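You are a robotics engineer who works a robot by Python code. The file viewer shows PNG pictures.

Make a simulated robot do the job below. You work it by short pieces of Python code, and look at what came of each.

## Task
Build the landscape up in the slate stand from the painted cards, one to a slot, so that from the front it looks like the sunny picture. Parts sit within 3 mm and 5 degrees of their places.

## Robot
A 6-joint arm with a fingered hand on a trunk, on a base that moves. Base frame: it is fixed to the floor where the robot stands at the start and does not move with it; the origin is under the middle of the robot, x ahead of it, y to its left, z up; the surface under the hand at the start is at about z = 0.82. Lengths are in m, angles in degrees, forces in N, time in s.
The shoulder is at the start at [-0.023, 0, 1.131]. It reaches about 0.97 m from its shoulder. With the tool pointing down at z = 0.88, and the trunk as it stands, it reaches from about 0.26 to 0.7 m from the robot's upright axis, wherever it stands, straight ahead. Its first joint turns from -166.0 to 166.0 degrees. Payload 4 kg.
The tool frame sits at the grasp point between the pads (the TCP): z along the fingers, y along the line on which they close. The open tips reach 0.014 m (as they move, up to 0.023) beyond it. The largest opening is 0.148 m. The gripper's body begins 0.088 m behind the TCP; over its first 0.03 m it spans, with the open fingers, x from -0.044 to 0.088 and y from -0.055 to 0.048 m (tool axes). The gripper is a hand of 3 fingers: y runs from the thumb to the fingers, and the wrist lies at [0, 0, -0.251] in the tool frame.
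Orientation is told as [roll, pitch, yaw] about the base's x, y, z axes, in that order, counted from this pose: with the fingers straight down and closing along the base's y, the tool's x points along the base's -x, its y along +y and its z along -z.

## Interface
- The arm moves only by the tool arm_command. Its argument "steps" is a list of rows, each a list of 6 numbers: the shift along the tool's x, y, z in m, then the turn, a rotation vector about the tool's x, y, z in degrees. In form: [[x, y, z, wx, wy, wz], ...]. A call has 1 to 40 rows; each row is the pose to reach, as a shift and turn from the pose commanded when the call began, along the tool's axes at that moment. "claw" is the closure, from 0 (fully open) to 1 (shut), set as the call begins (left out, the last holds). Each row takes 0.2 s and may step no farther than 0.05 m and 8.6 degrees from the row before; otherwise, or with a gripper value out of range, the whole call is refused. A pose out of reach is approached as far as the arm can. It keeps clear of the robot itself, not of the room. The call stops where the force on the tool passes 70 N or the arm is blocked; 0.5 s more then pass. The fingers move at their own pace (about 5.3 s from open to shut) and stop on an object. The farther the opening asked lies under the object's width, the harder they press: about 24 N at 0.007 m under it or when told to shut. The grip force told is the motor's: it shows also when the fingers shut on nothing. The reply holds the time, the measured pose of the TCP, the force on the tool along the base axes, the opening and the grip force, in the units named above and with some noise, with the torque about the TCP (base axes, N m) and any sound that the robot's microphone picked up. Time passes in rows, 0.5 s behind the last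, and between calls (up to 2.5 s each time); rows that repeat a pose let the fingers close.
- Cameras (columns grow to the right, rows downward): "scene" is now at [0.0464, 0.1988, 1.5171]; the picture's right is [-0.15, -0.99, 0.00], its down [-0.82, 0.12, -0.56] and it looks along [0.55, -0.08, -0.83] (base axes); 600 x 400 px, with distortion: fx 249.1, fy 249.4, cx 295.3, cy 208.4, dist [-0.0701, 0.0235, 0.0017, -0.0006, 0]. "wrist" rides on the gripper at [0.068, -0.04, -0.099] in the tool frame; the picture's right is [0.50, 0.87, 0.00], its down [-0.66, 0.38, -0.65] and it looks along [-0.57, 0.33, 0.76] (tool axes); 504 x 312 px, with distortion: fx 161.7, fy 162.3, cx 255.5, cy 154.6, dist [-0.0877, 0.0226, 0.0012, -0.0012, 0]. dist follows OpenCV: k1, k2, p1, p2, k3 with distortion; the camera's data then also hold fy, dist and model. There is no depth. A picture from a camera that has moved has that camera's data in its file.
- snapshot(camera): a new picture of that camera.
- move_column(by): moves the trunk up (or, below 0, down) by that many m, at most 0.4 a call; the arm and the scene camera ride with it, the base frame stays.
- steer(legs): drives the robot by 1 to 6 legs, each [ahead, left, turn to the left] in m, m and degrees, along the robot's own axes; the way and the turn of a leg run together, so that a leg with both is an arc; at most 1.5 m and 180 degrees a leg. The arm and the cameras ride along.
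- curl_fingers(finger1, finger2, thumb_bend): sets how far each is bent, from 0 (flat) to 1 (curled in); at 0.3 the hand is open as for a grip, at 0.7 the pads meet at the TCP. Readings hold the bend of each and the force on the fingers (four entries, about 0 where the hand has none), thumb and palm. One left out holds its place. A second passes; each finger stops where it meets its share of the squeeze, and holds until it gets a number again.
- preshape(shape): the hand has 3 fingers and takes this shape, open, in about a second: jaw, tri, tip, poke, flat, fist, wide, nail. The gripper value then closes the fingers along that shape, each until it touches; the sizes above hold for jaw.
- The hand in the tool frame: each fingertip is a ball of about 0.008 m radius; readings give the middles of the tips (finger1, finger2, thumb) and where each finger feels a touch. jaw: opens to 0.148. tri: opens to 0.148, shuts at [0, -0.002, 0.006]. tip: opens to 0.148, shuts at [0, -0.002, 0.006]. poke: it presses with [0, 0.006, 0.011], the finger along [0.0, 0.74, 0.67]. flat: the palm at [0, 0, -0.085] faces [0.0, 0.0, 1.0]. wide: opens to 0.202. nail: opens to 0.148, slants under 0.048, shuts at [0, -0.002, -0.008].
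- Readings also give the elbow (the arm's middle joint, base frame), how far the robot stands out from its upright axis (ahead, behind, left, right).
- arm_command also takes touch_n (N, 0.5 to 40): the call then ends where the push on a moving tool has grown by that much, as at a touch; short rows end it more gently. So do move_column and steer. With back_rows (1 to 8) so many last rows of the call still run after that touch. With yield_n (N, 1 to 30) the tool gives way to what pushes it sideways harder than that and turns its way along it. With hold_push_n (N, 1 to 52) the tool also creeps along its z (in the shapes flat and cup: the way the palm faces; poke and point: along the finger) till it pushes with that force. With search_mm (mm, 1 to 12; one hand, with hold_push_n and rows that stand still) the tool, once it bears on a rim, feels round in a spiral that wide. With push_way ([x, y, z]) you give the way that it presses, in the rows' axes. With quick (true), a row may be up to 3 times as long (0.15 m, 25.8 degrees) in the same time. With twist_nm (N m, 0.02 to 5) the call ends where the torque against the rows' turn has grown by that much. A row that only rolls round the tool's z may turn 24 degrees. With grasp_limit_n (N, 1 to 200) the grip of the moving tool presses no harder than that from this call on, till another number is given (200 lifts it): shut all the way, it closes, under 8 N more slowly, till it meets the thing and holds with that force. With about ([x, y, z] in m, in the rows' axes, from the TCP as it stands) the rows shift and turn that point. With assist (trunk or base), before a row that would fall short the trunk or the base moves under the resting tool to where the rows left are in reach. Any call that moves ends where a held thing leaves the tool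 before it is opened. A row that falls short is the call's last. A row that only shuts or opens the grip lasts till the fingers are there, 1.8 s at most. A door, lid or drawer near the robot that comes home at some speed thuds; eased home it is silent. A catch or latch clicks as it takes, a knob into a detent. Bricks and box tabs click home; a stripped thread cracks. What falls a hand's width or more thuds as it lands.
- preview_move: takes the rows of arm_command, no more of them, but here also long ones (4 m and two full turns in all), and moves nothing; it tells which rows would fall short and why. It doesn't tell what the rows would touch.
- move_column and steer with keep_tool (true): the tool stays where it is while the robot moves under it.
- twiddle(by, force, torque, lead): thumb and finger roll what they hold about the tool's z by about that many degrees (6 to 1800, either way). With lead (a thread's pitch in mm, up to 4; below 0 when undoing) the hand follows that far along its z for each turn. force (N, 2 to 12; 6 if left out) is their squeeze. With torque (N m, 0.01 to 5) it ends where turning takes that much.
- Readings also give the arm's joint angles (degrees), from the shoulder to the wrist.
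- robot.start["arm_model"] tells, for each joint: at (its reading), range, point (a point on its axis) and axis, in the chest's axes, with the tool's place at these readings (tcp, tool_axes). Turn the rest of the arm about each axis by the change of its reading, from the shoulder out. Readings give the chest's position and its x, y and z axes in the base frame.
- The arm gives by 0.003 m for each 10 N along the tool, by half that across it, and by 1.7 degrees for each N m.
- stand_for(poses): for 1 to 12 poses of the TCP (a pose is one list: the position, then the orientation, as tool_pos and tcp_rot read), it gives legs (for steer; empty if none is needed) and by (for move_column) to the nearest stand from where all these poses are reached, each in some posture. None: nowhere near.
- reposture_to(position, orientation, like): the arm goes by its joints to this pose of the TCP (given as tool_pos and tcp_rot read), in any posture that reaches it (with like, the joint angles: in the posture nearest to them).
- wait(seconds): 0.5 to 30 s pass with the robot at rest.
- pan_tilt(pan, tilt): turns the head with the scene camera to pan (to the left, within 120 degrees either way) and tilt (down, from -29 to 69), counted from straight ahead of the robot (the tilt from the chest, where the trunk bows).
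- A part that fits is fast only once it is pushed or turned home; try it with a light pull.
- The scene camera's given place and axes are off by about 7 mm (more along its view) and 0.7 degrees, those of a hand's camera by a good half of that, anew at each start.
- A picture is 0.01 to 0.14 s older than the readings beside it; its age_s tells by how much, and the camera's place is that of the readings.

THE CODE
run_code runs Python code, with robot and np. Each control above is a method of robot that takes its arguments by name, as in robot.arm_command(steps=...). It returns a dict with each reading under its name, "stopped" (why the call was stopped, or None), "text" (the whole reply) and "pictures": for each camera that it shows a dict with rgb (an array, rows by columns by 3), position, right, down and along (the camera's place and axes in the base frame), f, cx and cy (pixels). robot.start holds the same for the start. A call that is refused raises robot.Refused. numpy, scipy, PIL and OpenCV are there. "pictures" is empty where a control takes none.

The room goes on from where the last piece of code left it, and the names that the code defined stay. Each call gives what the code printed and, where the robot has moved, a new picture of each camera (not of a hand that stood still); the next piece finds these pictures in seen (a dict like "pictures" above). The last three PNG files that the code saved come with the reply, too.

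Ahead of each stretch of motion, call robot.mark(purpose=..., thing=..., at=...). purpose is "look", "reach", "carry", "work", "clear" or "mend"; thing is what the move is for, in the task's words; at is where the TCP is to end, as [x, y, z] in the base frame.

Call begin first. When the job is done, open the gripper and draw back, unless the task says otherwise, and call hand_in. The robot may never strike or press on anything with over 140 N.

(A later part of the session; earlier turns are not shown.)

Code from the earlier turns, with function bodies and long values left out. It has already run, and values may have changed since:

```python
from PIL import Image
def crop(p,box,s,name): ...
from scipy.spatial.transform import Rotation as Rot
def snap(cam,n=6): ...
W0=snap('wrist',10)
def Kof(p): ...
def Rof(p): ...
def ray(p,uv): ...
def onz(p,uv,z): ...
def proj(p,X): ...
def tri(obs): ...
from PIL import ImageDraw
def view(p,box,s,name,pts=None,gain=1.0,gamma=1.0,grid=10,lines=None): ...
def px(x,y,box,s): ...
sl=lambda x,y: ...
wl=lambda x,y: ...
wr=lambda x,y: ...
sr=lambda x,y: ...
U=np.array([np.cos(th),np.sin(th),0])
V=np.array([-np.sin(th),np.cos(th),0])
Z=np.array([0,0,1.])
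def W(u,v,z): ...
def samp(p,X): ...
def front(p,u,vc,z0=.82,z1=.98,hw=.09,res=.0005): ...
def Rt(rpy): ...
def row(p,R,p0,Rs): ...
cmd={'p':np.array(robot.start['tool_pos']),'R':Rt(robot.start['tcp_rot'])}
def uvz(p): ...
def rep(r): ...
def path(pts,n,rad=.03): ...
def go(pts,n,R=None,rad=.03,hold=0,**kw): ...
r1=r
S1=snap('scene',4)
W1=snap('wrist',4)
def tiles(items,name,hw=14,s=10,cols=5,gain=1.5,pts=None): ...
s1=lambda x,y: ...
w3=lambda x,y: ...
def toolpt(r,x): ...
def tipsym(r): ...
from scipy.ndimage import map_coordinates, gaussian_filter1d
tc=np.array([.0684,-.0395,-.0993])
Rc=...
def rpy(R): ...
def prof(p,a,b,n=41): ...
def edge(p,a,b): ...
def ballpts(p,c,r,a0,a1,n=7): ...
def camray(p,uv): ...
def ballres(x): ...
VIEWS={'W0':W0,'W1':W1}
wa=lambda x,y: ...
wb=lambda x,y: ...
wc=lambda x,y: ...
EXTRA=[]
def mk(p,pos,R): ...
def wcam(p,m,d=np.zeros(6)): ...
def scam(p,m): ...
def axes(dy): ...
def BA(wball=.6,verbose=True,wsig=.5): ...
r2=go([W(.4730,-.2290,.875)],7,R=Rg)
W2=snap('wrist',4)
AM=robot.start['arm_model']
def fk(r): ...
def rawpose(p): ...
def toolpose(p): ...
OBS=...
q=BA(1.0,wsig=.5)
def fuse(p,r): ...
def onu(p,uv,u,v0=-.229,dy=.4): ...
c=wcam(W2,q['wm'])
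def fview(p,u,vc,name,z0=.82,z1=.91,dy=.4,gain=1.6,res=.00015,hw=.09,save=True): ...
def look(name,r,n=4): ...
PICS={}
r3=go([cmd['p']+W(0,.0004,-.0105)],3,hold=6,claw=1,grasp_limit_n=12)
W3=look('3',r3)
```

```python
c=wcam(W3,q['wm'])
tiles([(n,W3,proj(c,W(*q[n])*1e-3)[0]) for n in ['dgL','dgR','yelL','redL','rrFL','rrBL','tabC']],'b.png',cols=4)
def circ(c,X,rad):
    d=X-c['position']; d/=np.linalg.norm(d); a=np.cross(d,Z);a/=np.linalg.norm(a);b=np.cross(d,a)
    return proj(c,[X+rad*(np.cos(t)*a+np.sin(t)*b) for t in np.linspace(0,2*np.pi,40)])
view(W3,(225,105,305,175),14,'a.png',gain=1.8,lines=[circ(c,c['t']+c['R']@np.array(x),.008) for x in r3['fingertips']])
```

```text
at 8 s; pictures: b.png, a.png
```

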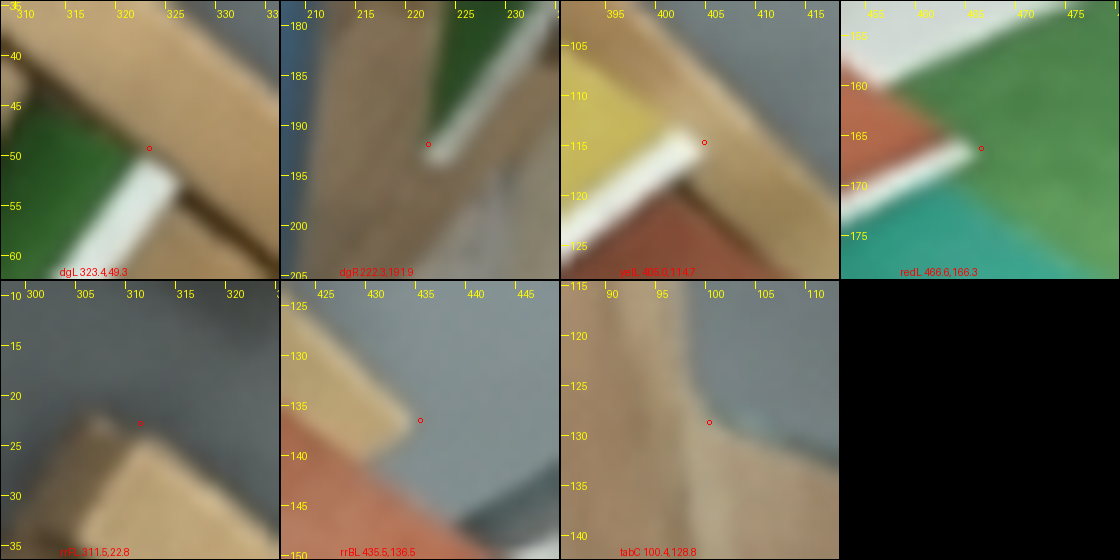

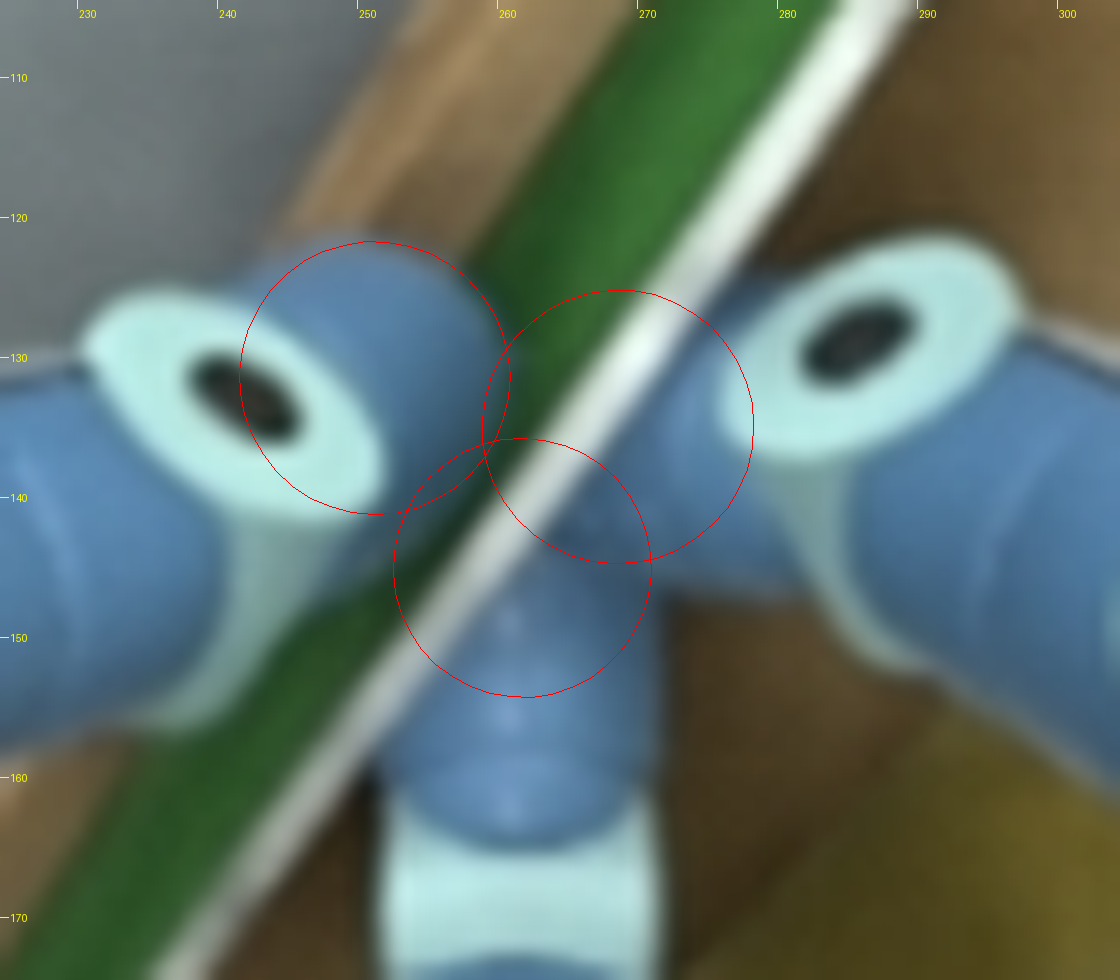

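```python
robot.mark(purpose='carry',thing='dark green card',at=[float(x) for x in W(.351,-.0497,.868)])
p=cmd['p'].copy()
r4=go([p+W(-.001,0,.006),p+W(-.0012,0,.045)],7,rad=.003)
W4=look('4',r4)
view(W4,(190,0,400,210),5,'a.png',gain=1.6)
c=wcam(W4,q['wm']); t=uvz(c['t'])
fview(c,t[0]-.0035,t[1],'b.png',z0=.84,z1=.93,dy=.2)
view(PICS['S4'],(310,135,410,215),10,'c.png',gain=1.5)
```

```text
t 9.8 stop None uvz [ 0.474  -0.2288  0.9095] rot [0.0, -0.2, -74.4] F [ 0.2  0.7 -0.4] M [ 0.    0.   -0.01] w 0.0026 gf 12.3 ff [0.0, 0.1, 0.1, 0.0, 11.3, 0.0] 
 tips [[0.0063, 0.0033, 0.0049], [-0.0056, 0.004, 0.0051], [0.0001, -0.0088, 0.0061]] cmd [ 0.4718 -0.2286  0.9095]
{'touch': [None, None, [-0.0001, -0.0038, 0.006]], "joints allow a turn about the tool's z of": [200.0, -140.0]}
4 pose [ 473.2 -229.7  909.8] [ -0.03  -0.07 -74.32] minus cmd [ 1.4 -1.1  0.3]
at 10 s; pictures: scene, wrist, a.png, b.png, c.png
```

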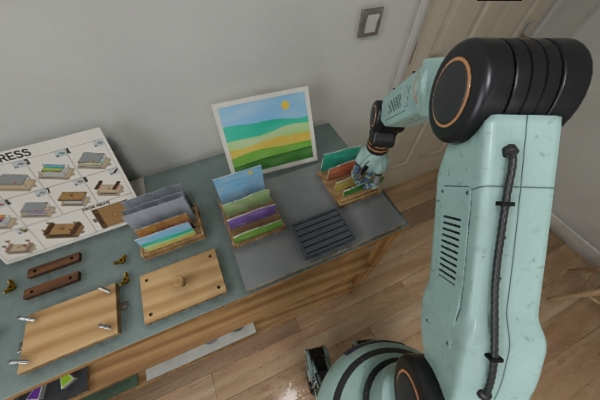

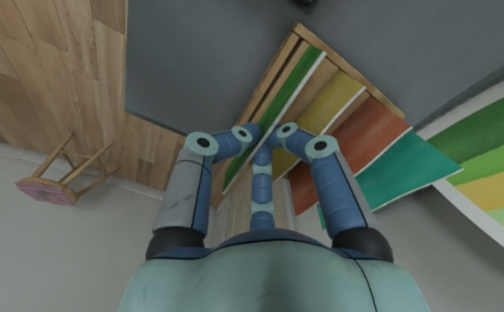

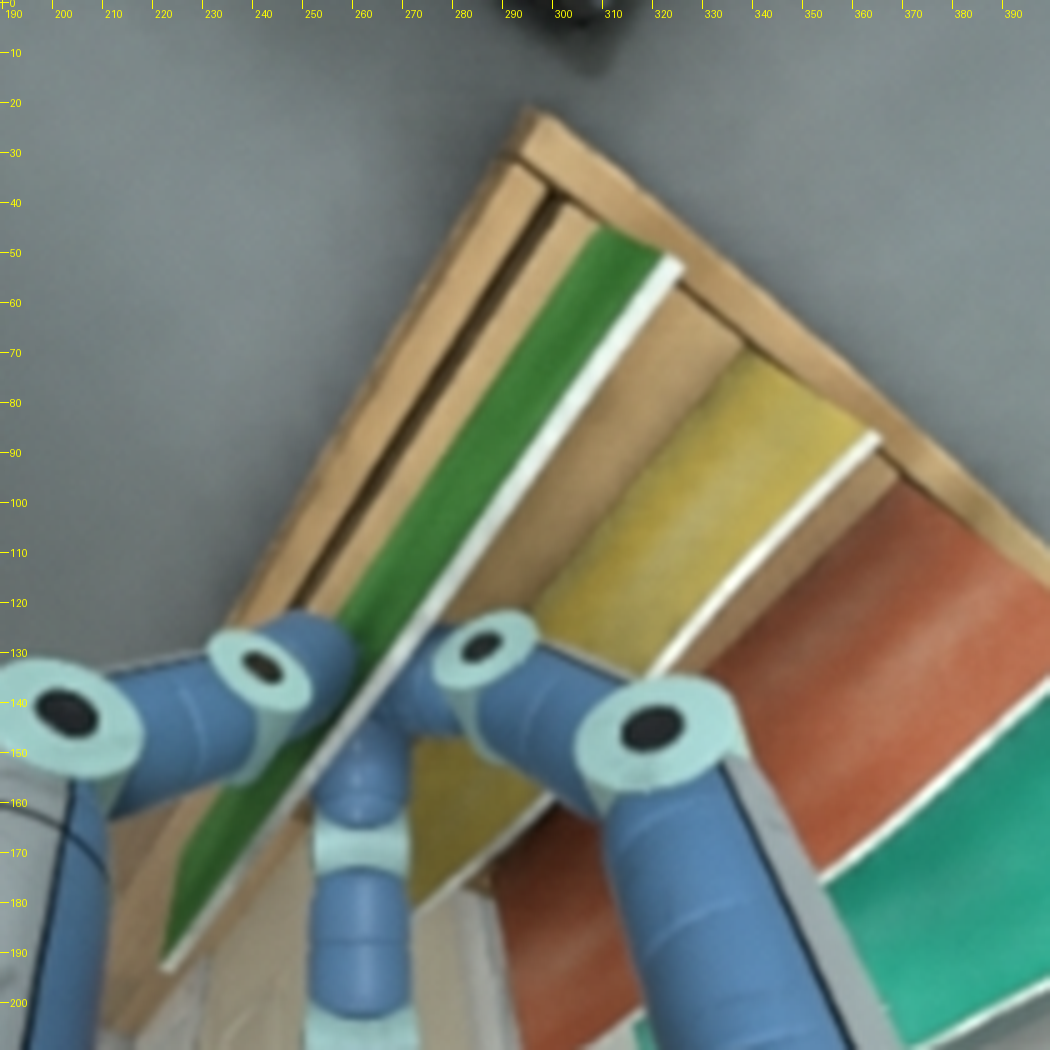

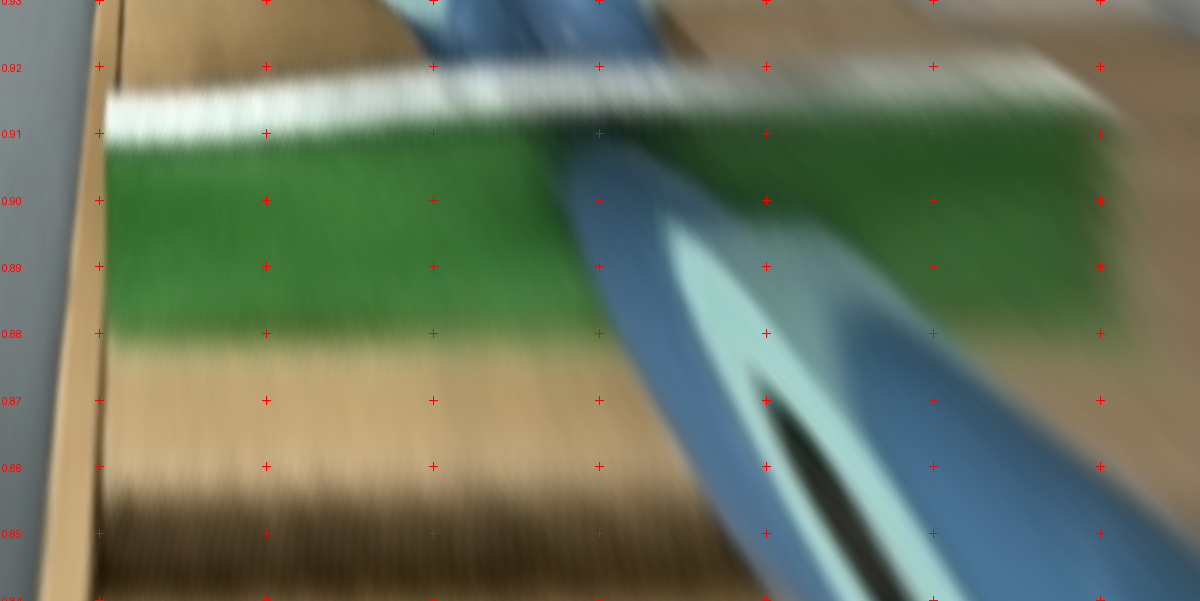

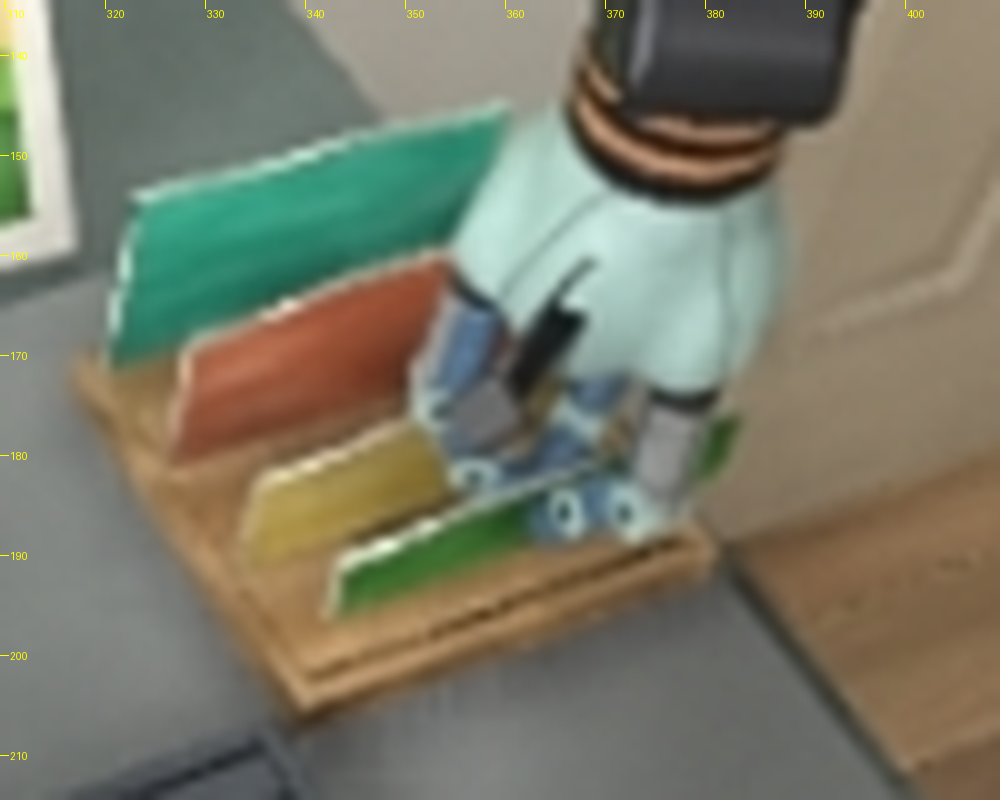

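```python
Rg=Rt([0,0,-73.9])
r5=go([W(.3505,-.0497,.905)],10,R=Rg)
W5=look('5',r5)
view(W5,(180,0,460,230),5,'a.png',gain=1.8)
view(PICS['S5'],(280,180,380,270),10,'c.png',gain=1.5)
def tview(p,z,u0,u1,v0,v1,name=None,gain=1.8,res=.00015):
    vv,uu=np.meshgrid(np.arange(v1,v0,-res),np.arange(u1,u0,-res))
    im=Image.fromarray(np.clip(gain*samp(p,uu[...,None]*U+vv[...,None]*V+z*Z),0,255).astype(np.uint8)); d=ImageDraw.Draw(im)
    for u in np.arange(np.ceil(u0*100)/100,u1,.01):
        y=(u1-u)/res; d.text((2,y-5),f'{u*1e3:.0f}',fill='red')
        for v in np.arange(np.ceil(v0*100)/100,v1,.01):
            x=(v1-v)/res; d.line([x-3,y,x+3,y],fill='red');d.line([x,y-3,x,y+3],fill='red'); d.text((x-8,2),f'{v*1e3:.0f}',fill='red')
    if name: im.save(name)
    return np.array(im)
c=wcam(W5,q['wm']); _=tview(c,.853,.325,.47,-.145,.045,'b.png')
```

```text
t 12.2 stop None uvz [ 0.3522 -0.0492  0.9042] rot [0.2, 0.0, -73.9] F [ 0.3 -0.6 -0.2] M [ 0.04 -0.01  0.01] w 0.0026 gf 11.6 ff [0.0, 0.1, 0.0, 0.0, 11.2, 0.0] 
 tips [[0.0063, 0.0033, 0.0049], [-0.0056, 0.004, 0.0051], [0.0001, -0.0088, 0.0061]] cmd [ 0.3505 -0.0497  0.905 ]
{'touch': [None, None, [-0.0006, -0.0044, 0.0056]], "joints allow a turn about the tool's z of": [180.0, -160.0]}
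5 pose [351.7 -49.6 904.1] [  0.31   0.06 -73.78] minus cmd [ 1.2  0.1 -0.9]
at 12 s; pictures: scene, wrist, a.png, c.png, b.png
```

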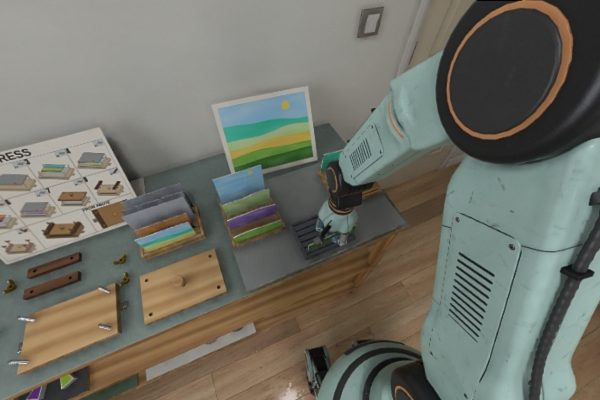

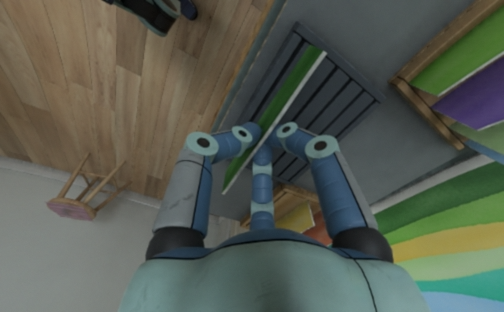

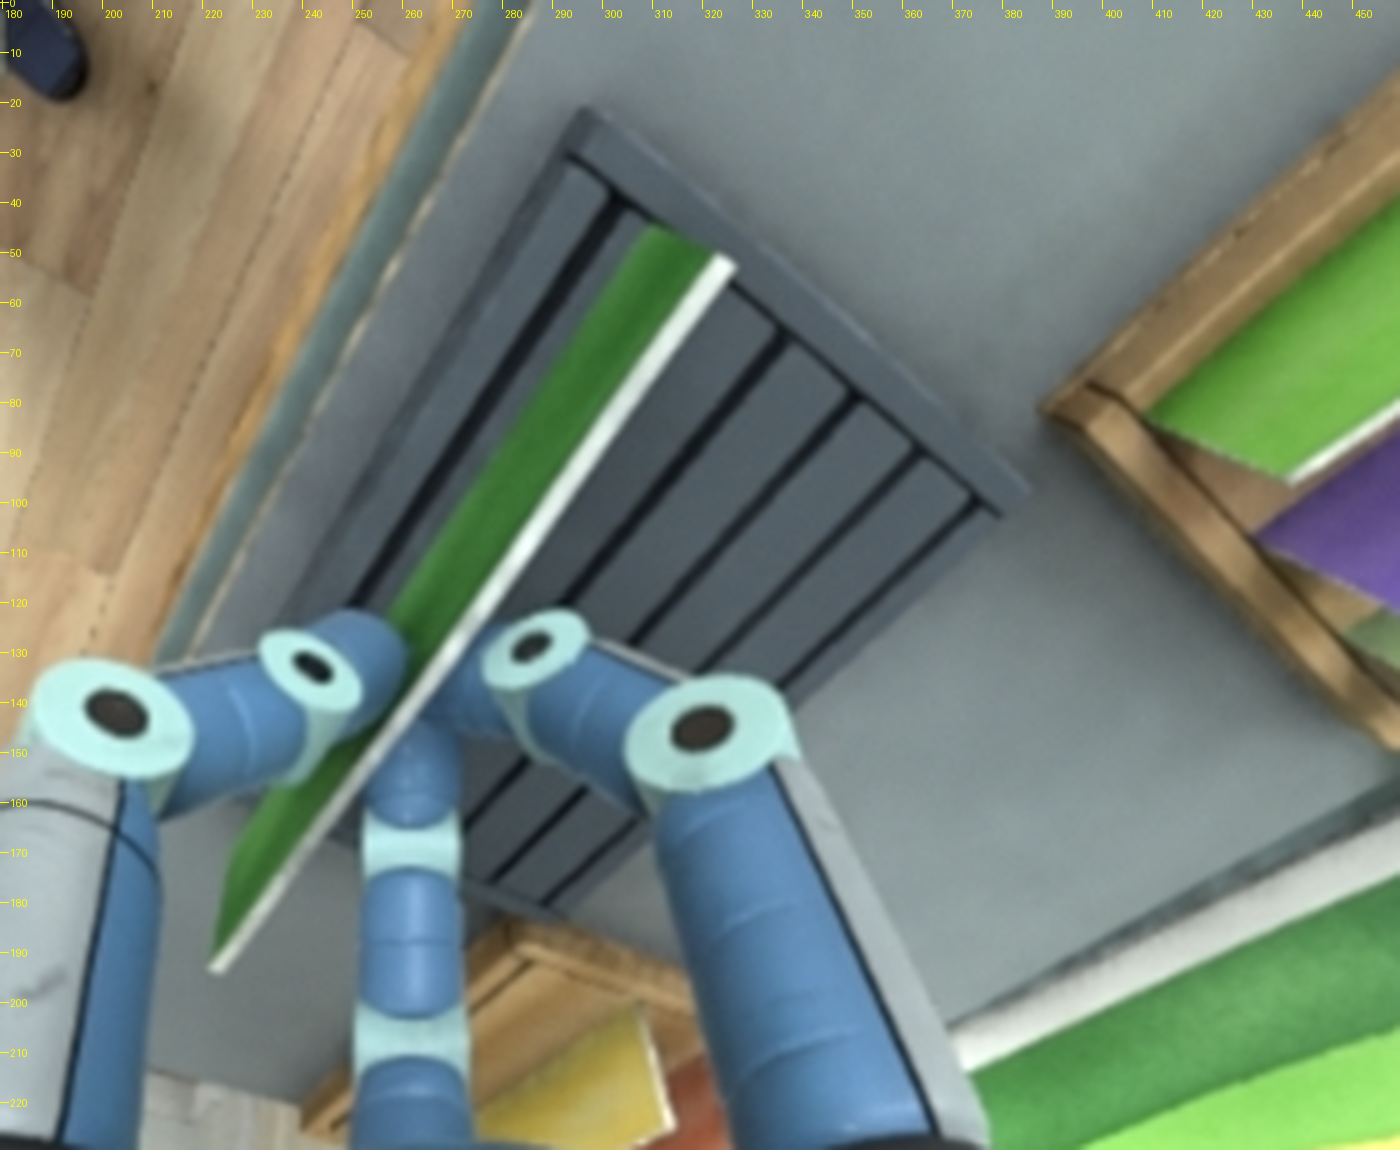

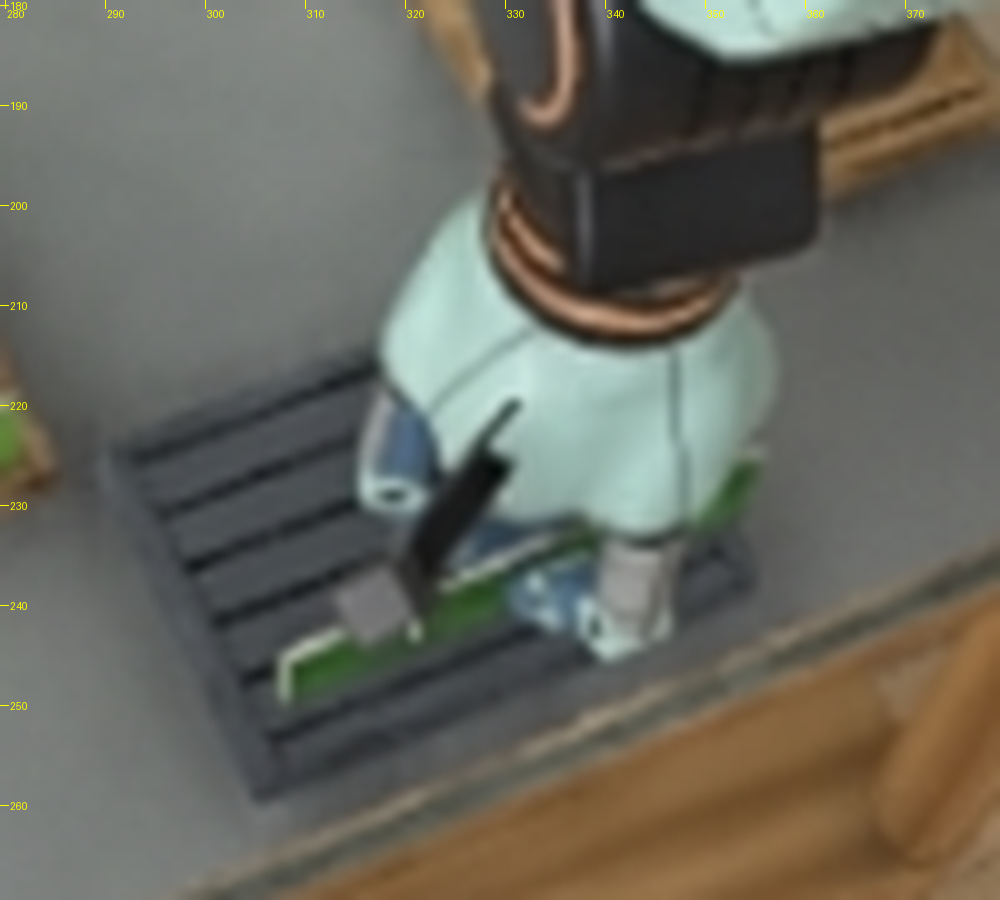

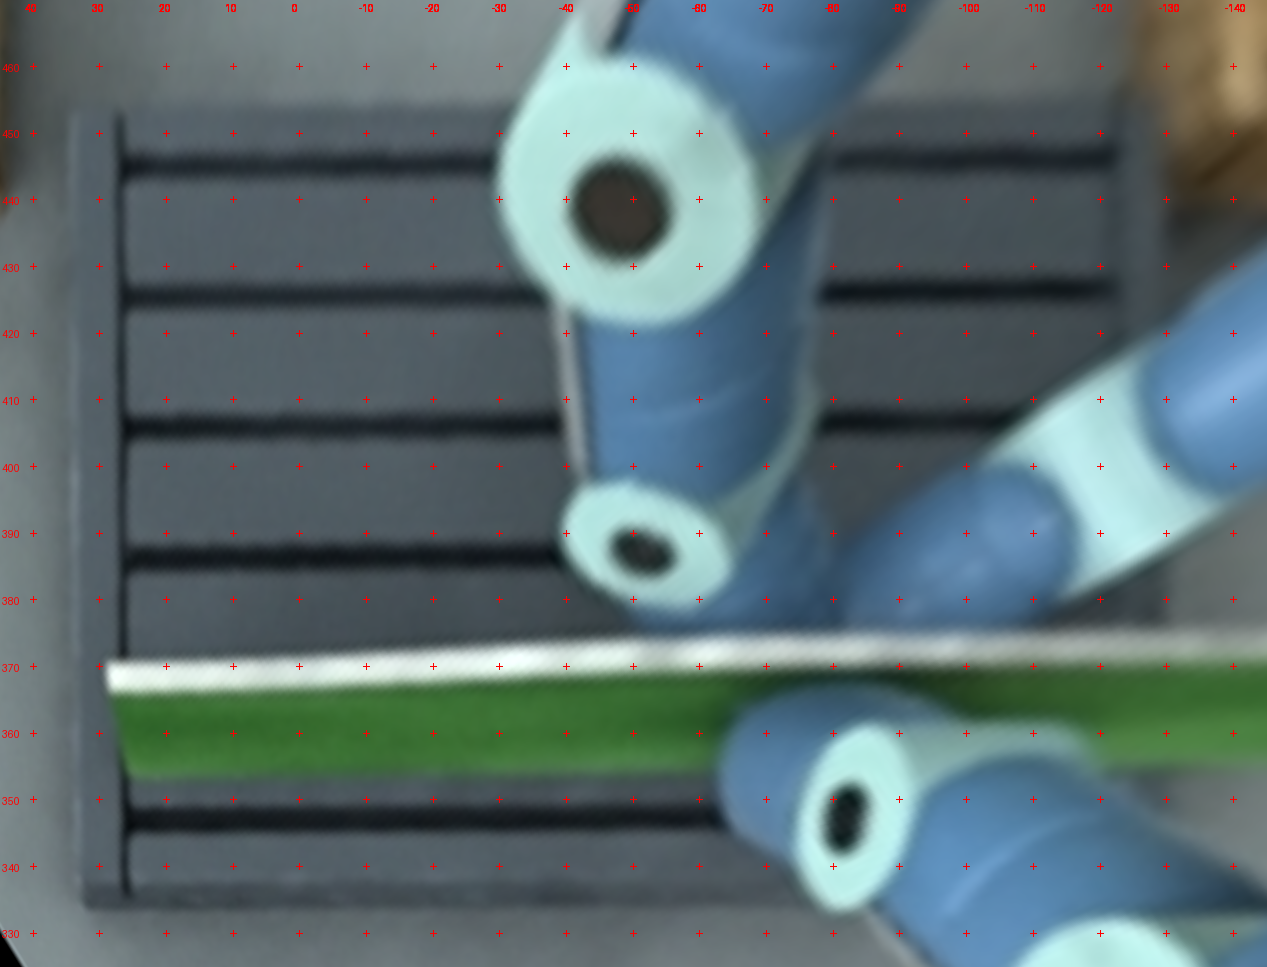

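```python
def darkline(c,X,d,hw=.005):
    s_=np.linspace(-hw,hw,101); g=samp(c,(X+s_[:,None]*d)[None])[0].mean(1)
    bg=np.interp(s_,[-hw*.9,hw*.9],[g[:10].mean(),g[-10:].mean()]); w=bg-g; w=np.clip(w-.3*w.max(),0,None); m=(w*s_).sum()/w.sum()
    return proj(c,X+m*d)[0],m,((bg-g)>.5*(bg-g).max()).sum()*2*hw/100
LINES=[] # (view, slot, px, sigma_mm)
c=wcam(W5,q['wm']); VIEWS['W5']=W5; VIEWS['W4']=W4
for i,vs in {0:[20,5,-10,-25,-40,-55],2:[20,0,-20,-35],3:[20,0,-20,-35,-85,-98],4:[20,0,-25,-85,-100,-115],5:[20,0,-22,-88,-100,-115]}.items():
    o=[darkline(c,W(.3472+.0196*i-v*.006e-3,v*1e-3,.853),U) for v in vs]; print(i,[(round(a[1]*1e3,2),round(a[2]*1e3,1)) for a in o])
    LINES+=[('W5',i,a[0],.25) for a in o]
st=q['stand']
for nm,c_,sg in (('W0',wcam(W0,q['wm']),.6),('S',scam(S1,q['sm']),.6)):
    for i in range(6):
        o=[darkline(c_,W(st[0]+st[4]*i-v*.008,st[1]+v,st[2])*1e-3,U,.006) for v in (-60,-30,0,30,60)]; print(nm,i,[round(a[1]*1e3,2) for a in o])
        LINES+=[(nm,i,a[0],sg) for a in o]
def f_lines(q,cams,X,show):
    st=q['stand']; a,b=axes(st[3]); out=[]
    for v in cams:
        L=[l for l in LINES if l[0]==v]
        if not L: continue
        Pp=onz(cams[v],[l[2] for l in L],st[2]*1e-3)*1e3
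        e=(Pp-W(*st[:3]))@a-st[4]*np.array([l[1] for l in L]); out+=list(e/np.array([l[3] for l in L]))
        if show: print('lines',v,e.round(1))
    return out
f_lines.par={}; EXTRA[:]=[f_lines]
c4=wcam(W4,q['wm'])
it=[(n,W5,proj(c,W(*q[n])*1e-3)[0]) for n in ['grR','purR','yelL','rrFL']]+[(n,W4,proj(c4,W(*q[n])*1e-3)[0]) for n in ['yelL','redL','tealL','redR','tealR','rrFL','rrBL','tabC']]
it+=[(f'sL{i}',W5,proj(c,W(.347+.0196*i,.0262+.0002*i,.853))[0]) for i in (0,2,5)]+[(f'sR{i}',W5,proj(c,W(.348+.0196*i,-.1228,.853))[0]) for i in (4,5)]
tiles(it,'a.png',gain=1.8)
```

```text
0 [(np.float64(-0.16), np.float64(3.6)), (np.float64(-0.14), np.float64(3.8)), (np.float64(-0.19), np.float64(3.8)), (np.float64(-0.17), np.float64(3.8)), (np.float64(-0.26), np.float64(3.5)), (np.float64(-0.15), np.float64(3.7))]
2 [(np.float64(-0.1), np.float64(3.7)), (np.float64(0.11), np.float64(3.7)), (np.float64(0.02), np.float64(3.8)), (np.float64(-0.01), np.float64(3.9))]
3 [(np.float64(-0.07), np.float64(3.4)), (np.float64(0.12), np.float64(3.5)), (np.float64(-0.04), np.float64(3.7)), (np.float64(0.16), np.float64(3.6)), (np.float64(0.28), np.float64(3.7)), (np.float64(0.22), np.float64(3.5))]
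4 [(np.float64(0.0), np.float64(3.7)), (np.float64(-0.06), np.float64(3.5)), (np.float64(0.16), np.float64(3.8)), (np.float64(0.13), np.float64(3.6)), (np.float64(0.22), np.float64(3.6)), (np.float64(0.28), np.float64(3.8))]
5 [(np.float64(-0.12), np.float64(3.5)), (np.float64(0.07), np.float64(3.7)), (np.float64(0.14), np.float64(3.7)), (np.float64(0.38), np.float64(4.1)), (np.float64(0.27), np.float64(3.8)), (np.float64(0.04), np.float64(4.0))]
W0 0 [np.float64(0.23), np.float64(0.22), np.float64(0.31), np.float64(0.45), np.float64(0.19)]
W0 1 [np.float64(0.17), np.float64(0.33), np.float64(0.52), np.float64(0.26), np.float64(0.59)]
W0 2 [np.float64(0.32), np.float64(0.45), np.float64(0.2), np.float64(0.43), np.float64(0.16)]
W0 3 [np.float64(0.21), np.float64(0.36), np.float64(0.51), np.float64(0.06), np.float64(0.51)]
W0 4 [np.float64(0.14), np.float64(0.36), np.float64(0.22), np.float64(0.31), np.float64(0.35)]
W0 5 [np.float64(0.19), np.float64(0.54), np.float64(0.08), np.float64(0.32), np.float64(0.28)]
S 0 [np.float64(-0.12), np.float64(-0.01), np.float64(-0.22), np.float64(-0.19), np.float64(0.26)]
S 1 [np.float64(-0.19), np.float64(-0.19), np.float64(-0.1), np.float64(0.01), np.float64(-0.36)]
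S 2 [np.float64(-0.22), np.float64(-0.25), np.float64(-0.33), np.float64(-0.01), np.float64(-0.2)]
S 3 [np.float64(-0.58), np.float64(-0.19), np.float64(-0.02), np.float64(-0.31), np.float64(0.01)]
S 4 [np.float64(-0.4), np.float64(-0.23), np.float64(-0.1), np.float64(-0.17), np.float64(-0.29)]
S 5 [np.float64(-0.31), np.float64(-0.61), np.float64(0.29), np.float64(-0.86), np.float64(-0.55)]
at 12 s; pictures: a.png
```

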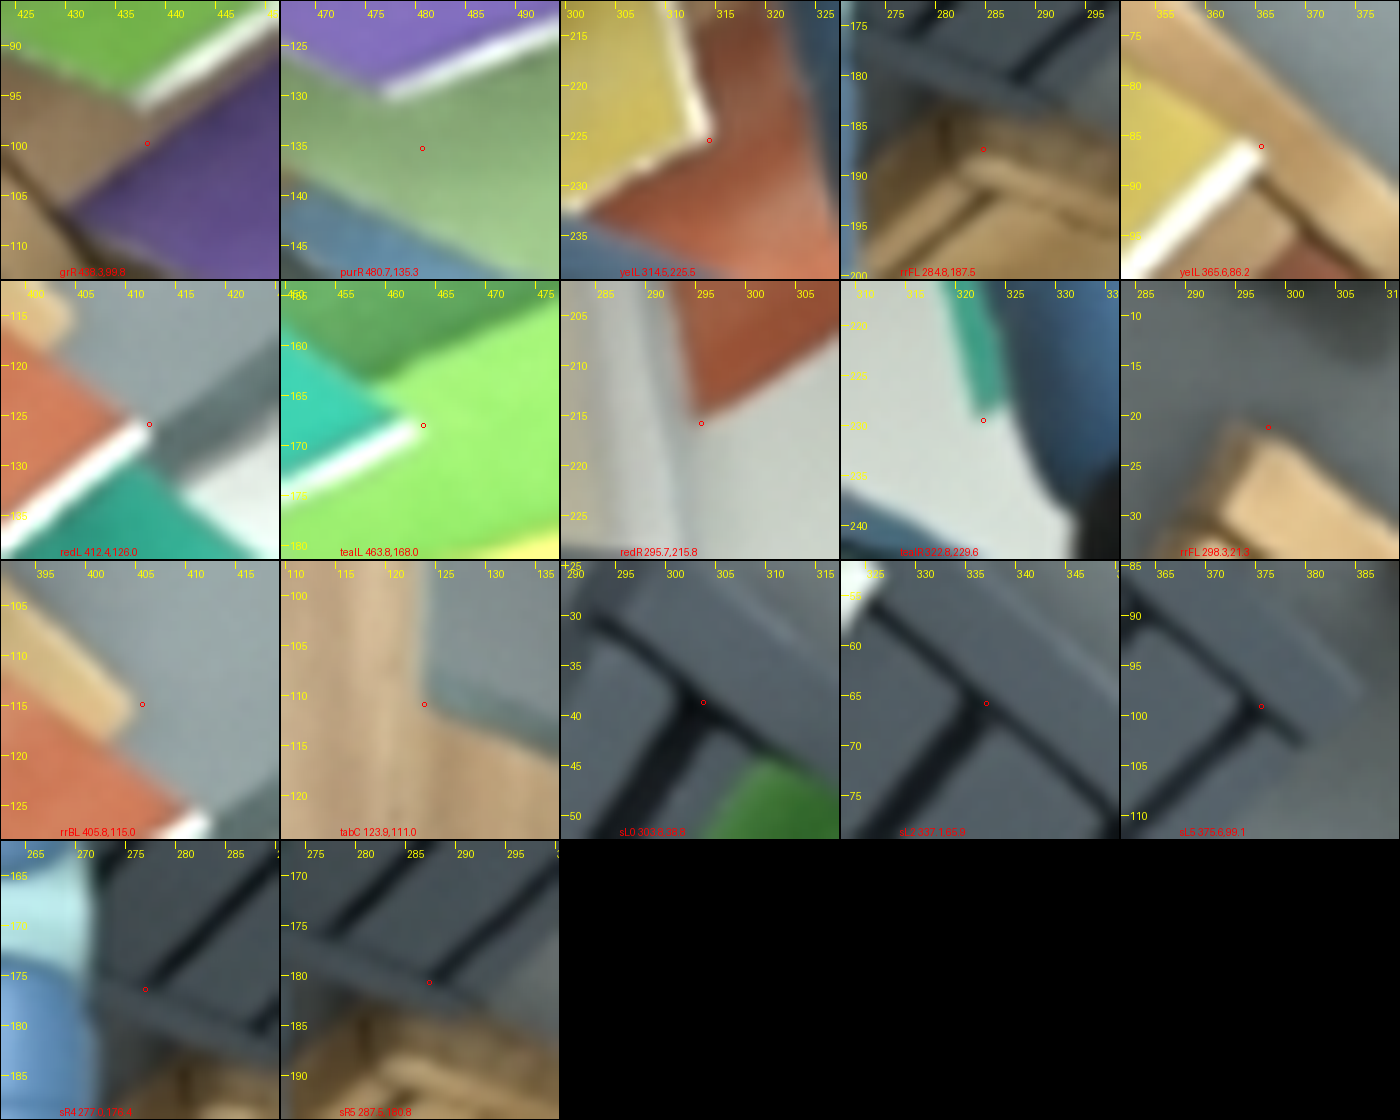

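```python
OBS+=[('grR','W5',(437.1,96.1),.4),('purR','W5',(476.3,130.3),.4),('yelL','W5',(313.7,225.0),.5),('rrFL','W5',(284.0,187.6),.6),
('yelL','W4',(364.9,86.5),.35),('redL','W4',(412.0,126.4),.35),('tealL','W4',(463.2,167.8),.35),('redR','W4',(295.2,216.2),.5),('tealR','W4',(322.4,229.8),.6),('rrFL','W4',(297.5,21.6),.5),('rrBL','W4',(405.2,115.2),.4),('tabC','W4',(123.5,111.4),.5),
('sL0','W5',(303.7,38.7),.4),('sL2','W5',(337.1,65.9),.4),('sL5','W5',(375.4,99.3),.4),('sR4','W5',(277,176.5),.4),('sR5','W5',(287.2,181),.4)]
OBS[:]=[(o[0],o[1],o[2],.7) if (o[0][0]=='s' and o[0][-1].isdigit() and o[1] in('S','W0')) else o for o in OBS]
import time;t0=time.time()
q=BA(1.0,wsig=.3);print(time.time()-t0)
c4=wcam(W4,q['wm'],q['dW4']);c=wcam(W5,q['wm'],q['dW5'])
A=tview(c4,q['rrFL'][2]*1e-3,.452,.50,-.325,-.135);B=tview(c,q['stand'][2]*1e-3,.33,.378,-.145,.045)
Image.fromarray(np.vstack([A[:,:1266],B[:,:1266]])).save('a.png')
```

```text
W0 [('rrBL', [-0.9, -0.1])]
W1 []
W2 []
W5 []
W4 []
S [('redL', [0.5, -0.7]), ('rrFL', [0.3, 1.2])]
tip [ 0.2 -0.8] tip [0.5 0.3] tip [-0.3  0.3] tip [0.1 0.1] tip [-0.3  0.4] tip [-0.3 -0.4] lines W0 [-0.1 -0.1 -0.1  0.  -0.3 -0.1  0.   0.2 -0.1  0.2  0.1  0.2 -0.1  0.1 -0.2  0.   0.2  0.3 -0.2  0.2  0.   0.2 -0.   0.   0.   0.1  0.4 -0.1  0.1 -0. ]
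lines W5 [ 0.   0.  -0.  -0.  -0.1 -0.  -0.   0.2  0.1 -0.  -0.   0.1 -0.1  0.1  0.1  0.1  0.  -0.1  0.1 -0.1 -0.   0.  -0.1  0.   0.   0.1 -0.  -0.3]
lines S [ 0.   0.1 -0.2 -0.2  0.2  0.  -0.   0.   0.1 -0.3  0.  -0.  -0.2  0.1 -0.1 -0.3  0.1  0.2 -0.1  0.2 -0.   0.1  0.2  0.1 -0.1  0.1 -0.2  0.6 -0.6 -0.3]
cost 40.77753241253903
wm [-1.61 -3.85 -6.86 -0.33 -0.22 -0.35  8.55] [0.4  0.48 0.65 0.09 0.12 0.12 0.23]
sm [ 3.08 -2.02  4.04 -0.28  0.16 -0.84] [1.78 1.8  1.59 0.15 0.14 0.14]
stand [348.71 -49.56 851.16   0.43  19.98 152.05] [0.51 0.53 1.11 0.14 0.07 0.68]
yawR [0.47] [0.17]
yawL [0.27] [0.38]
w [150.15] [0.29]
dW0 [-0.18 -0.12 -0.01 -0.03  0.   -0.02] [0.38 0.38 0.37 0.06 0.06 0.05]
dW1 [-0.07 -0.15 -0.05 -0.01  0.    0.01] [0.28 0.25 0.29 0.06 0.06 0.05]
dW2 [-0.18  0.2  -0.02 -0.01 -0.01  0.02] [0.28 0.27 0.29 0.06 0.06 0.05]
dW5 [ 0.78 -0.08  0.35  0.   -0.04 -0.  ] [0.41 0.35 0.4  0.06 0.06 0.05]
dW4 [-0.15  0.17 -0.26  0.01  0.01  0.  ] [0.29 0.26 0.3  0.06 0.06 0.05]
dgL [ 469.31 -153.97  863.88] [0.6  0.44 1.6 ]
dgR [ 470.45 -304.11  868.83] [0.52 0.56 0.89]
grL [465.54 207.13 878.59] [1.35 0.77 2.04]
grR [466.28  56.99 881.01] [1.29 0.66 1.42]
paleL [564.65 207.4  909.12] [1.76 1.02 2.21]
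paleR [565.38  57.26 915.87] [1.78 0.95 2.33]
picBR [ 704.36 -165.78  839.56] [5.71 2.32 5.91]
purL [515.47 207.44 897.54] [1.49 0.8  2.02]
purR [516.24  57.28 895.14] [1.43 0.7  1.3 ]
redL [ 568.79 -153.33  909.05] [0.84 0.52 0.94]
redR [ 569.86 -303.52  914.23] [0.8  0.62 0.99]
rrBL [ 627.55 -144.23  845.83] [1.44 0.66 1.31]
rrFL [ 459.25 -145.69  845.83] [0.5  0.44 1.3 ]
skyL [621.83 208.16 966.24] [1.95 1.09 1.85]
skyR [622.48  57.97 966.18] [1.93 1.03 1.85]
sun [621.94  96.03 948.19] [2.58 1.15 2.58]
tabC [ 318.48 -336.59  819.01] [0.76 1.06 1.41]
tealL [ 614.5  -152.95  932.99] [1.03 0.6  0.96]
tealR [ 615.7  -303.11  922.55] [0.99 0.69 1.07]
yelL [ 519.65 -153.8   893.53] [0.76 0.46 1.06]
yelR [ 520.81 -303.97  898.04] [0.91 0.58 2.23]
6.707296371459961
at 12 s; pictures: a.png
```

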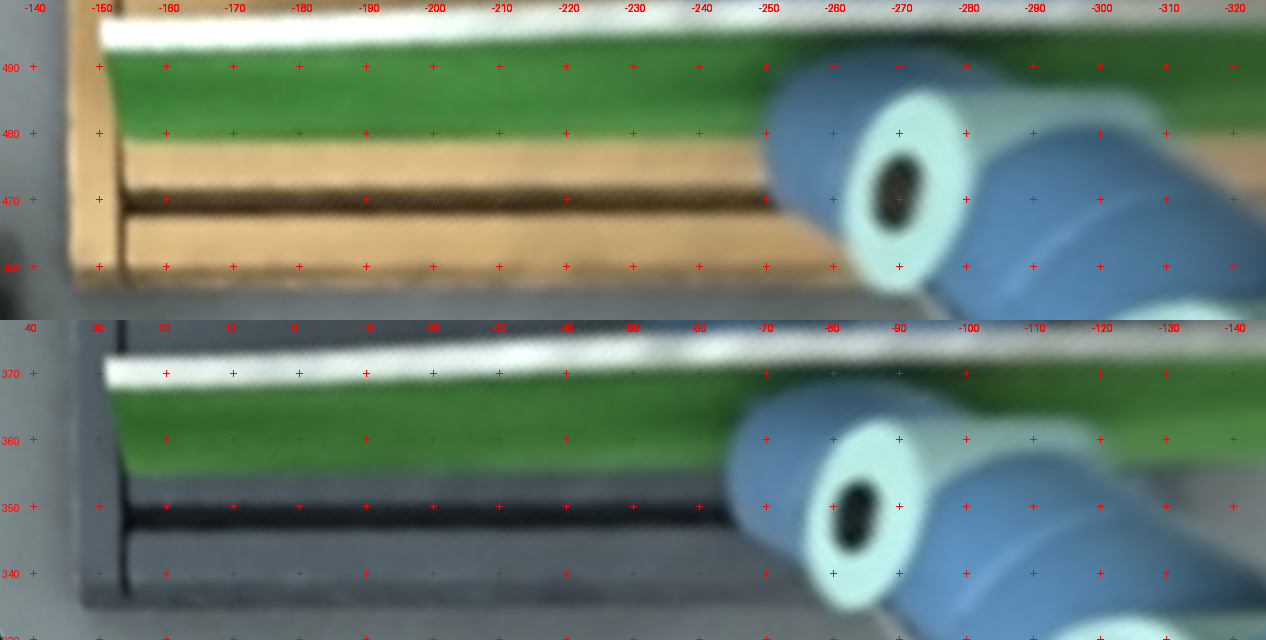

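```python
WM=q['wm'].copy(); ST=q['stand'].copy()
def tcam(p): # camera in the tool frame
    return mk(p,tc+WM[:3]*1e-3,Rc@Rot.from_rotvec(WM[3:6],degrees=True).as_matrix())
def edge3(c,X,d,hw,sm=4):
    s_=np.linspace(-hw,hw,121); g=samp(c,(X+s_[:,None]*d)[None])[0]
    w=np.linalg.norm(np.gradient(gaussian_filter1d(g,sm,axis=0),axis=0),axis=1); i=np.argmax(w[6:-6])+6
    a=i;b=i
    while a>0 and w[a]>.6*w[i]: a-=1
    while b<120 and w[b]>.6*w[i]: b+=1
    ww=np.clip(w[a:b+1]-.6*w[i],0,None); return X+d*(ww*s_[a:b+1]).sum()/ww.sum()
def inhand(p,h,xs=(.07,.055,.04,.025,.012,-.06,-.07),y0=-.0035,hw=.003):
    c=tcam(p); E=np.array([edge3(c,np.array([x,y0,h]),np.array([0,1.,0]),hw) for x in xs]); print('bottom edge y',(E[:,1]*1e3).round(2))
    L=np.array([edge3(c,np.array([.075,E[0,1],h-d]),np.array([1.,0,0]),.003) for d in (.006,.012,.018)]); print('left edge x',(L[:,0]*1e3).round(2)); return E,L
_=inhand(W4,.031);_=inhand(W5,.031)
Rg=Rt([-.15,0,-74.1])
r6=go([cmd['p']+W(-.0016,.0005,-.0195)],5,R=Rg)
W6=look('6',r6)
def slotrel(w,i,vs=(70,55,40,25,10),dz=0):
    c=wcam(w,WM); a,b=axes(ST[3]); X0=(W(*ST[:3])+a*ST[4]*i)*1e-3+Z*dz; out=[]
    for v in vs:
        X=X0+b*v*1e-3; m=darkline(c,X,a,.004)[1]; out.append(c['R'].T@(X+m*a-c['t']))
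    out=np.array(out); print('slot in tool: x',(out[:,0]*1e3).round(1),'y',(out[:,1]*1e3).round(2),'z',(out[:,2]*1e3).round(1))
    X=X0+b*.076-a*.006; m=darkline(c,X,b,.004)[1]; print('end line x',(c['R'].T@(X+m*b-c['t'])*1e3).round(2)); return out
_=slotrel(W5,0);_=slotrel(W6,2);_=slotrel(W6,5,vs=(70,50,30,-45,-60,-70))
c=wcam(W6,WM);_=tview(c,ST[2]*1e-3,.33,.40,-.145,.045,'a.png',gain=2.2)
view(W6,(270,20,340,100),13,'b.png',gain=2.2)
```

```text
bottom edge y [-3.54 -3.61 -3.46 -3.31 -3.42 -3.01 -3.08]
left edge x [74.92 74.6  74.51]
bottom edge y [-3.16 -3.54 -3.44 -3.57 -3.73 -3.41 -2.71]
left edge x [74.46 74.99 74.61]
t 13.5 stop None uvz [ 0.3498 -0.0487  0.8852] rot [0.2, 0.1, -73.9] F [ 0.3  0.3 -0.8] M [-0.01 -0.02  0.04] w 0.0026 gf 12.0 ff [0.0, 0.0, 0.1, 0.1, 11.3, 0.0] 
 tips [[0.0063, 0.0033, 0.0049], [-0.0056, 0.004, 0.0051], [0.0001, -0.0088, 0.0061]] cmd [ 0.3489 -0.0492  0.8855]
{'touch': [None, None, [-0.0001, -0.0046, 0.0059]], "joints allow a turn about the tool's z of": [180.0, -160.0]}
6 pose [350.  -48.8 885.7] [  0.23   0.19 -73.81] minus cmd [1.1 0.4 0.2]
slot in tool: x [70. 55. 40. 25. 10.] y [-3.77 -3.85 -3.95 -4.01 -4.23] z [53.  53.  53.  53.  52.9]
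end line x [76.51 -8.93 52.98]
slot in tool: x [68.9 53.9 38.9 23.9  8.9] y [38.28 38.2  38.11 38.03 37.86] z [34.9 34.9 34.8 34.8 34.7]
end line x [75.31 32.9  34.93]
slot in tool: x [ 68.7  48.7  28.7 -46.3 -61.3 -71.3] y [97.79 97.68 97.7  97.2  96.98 96.8 ] z [35.2 35.1 35.  34.8 34.7 34.7]
end line x [75.08 92.83 35.17]
at 14 s; pictures: scene, wrist, a.png, b.png
```

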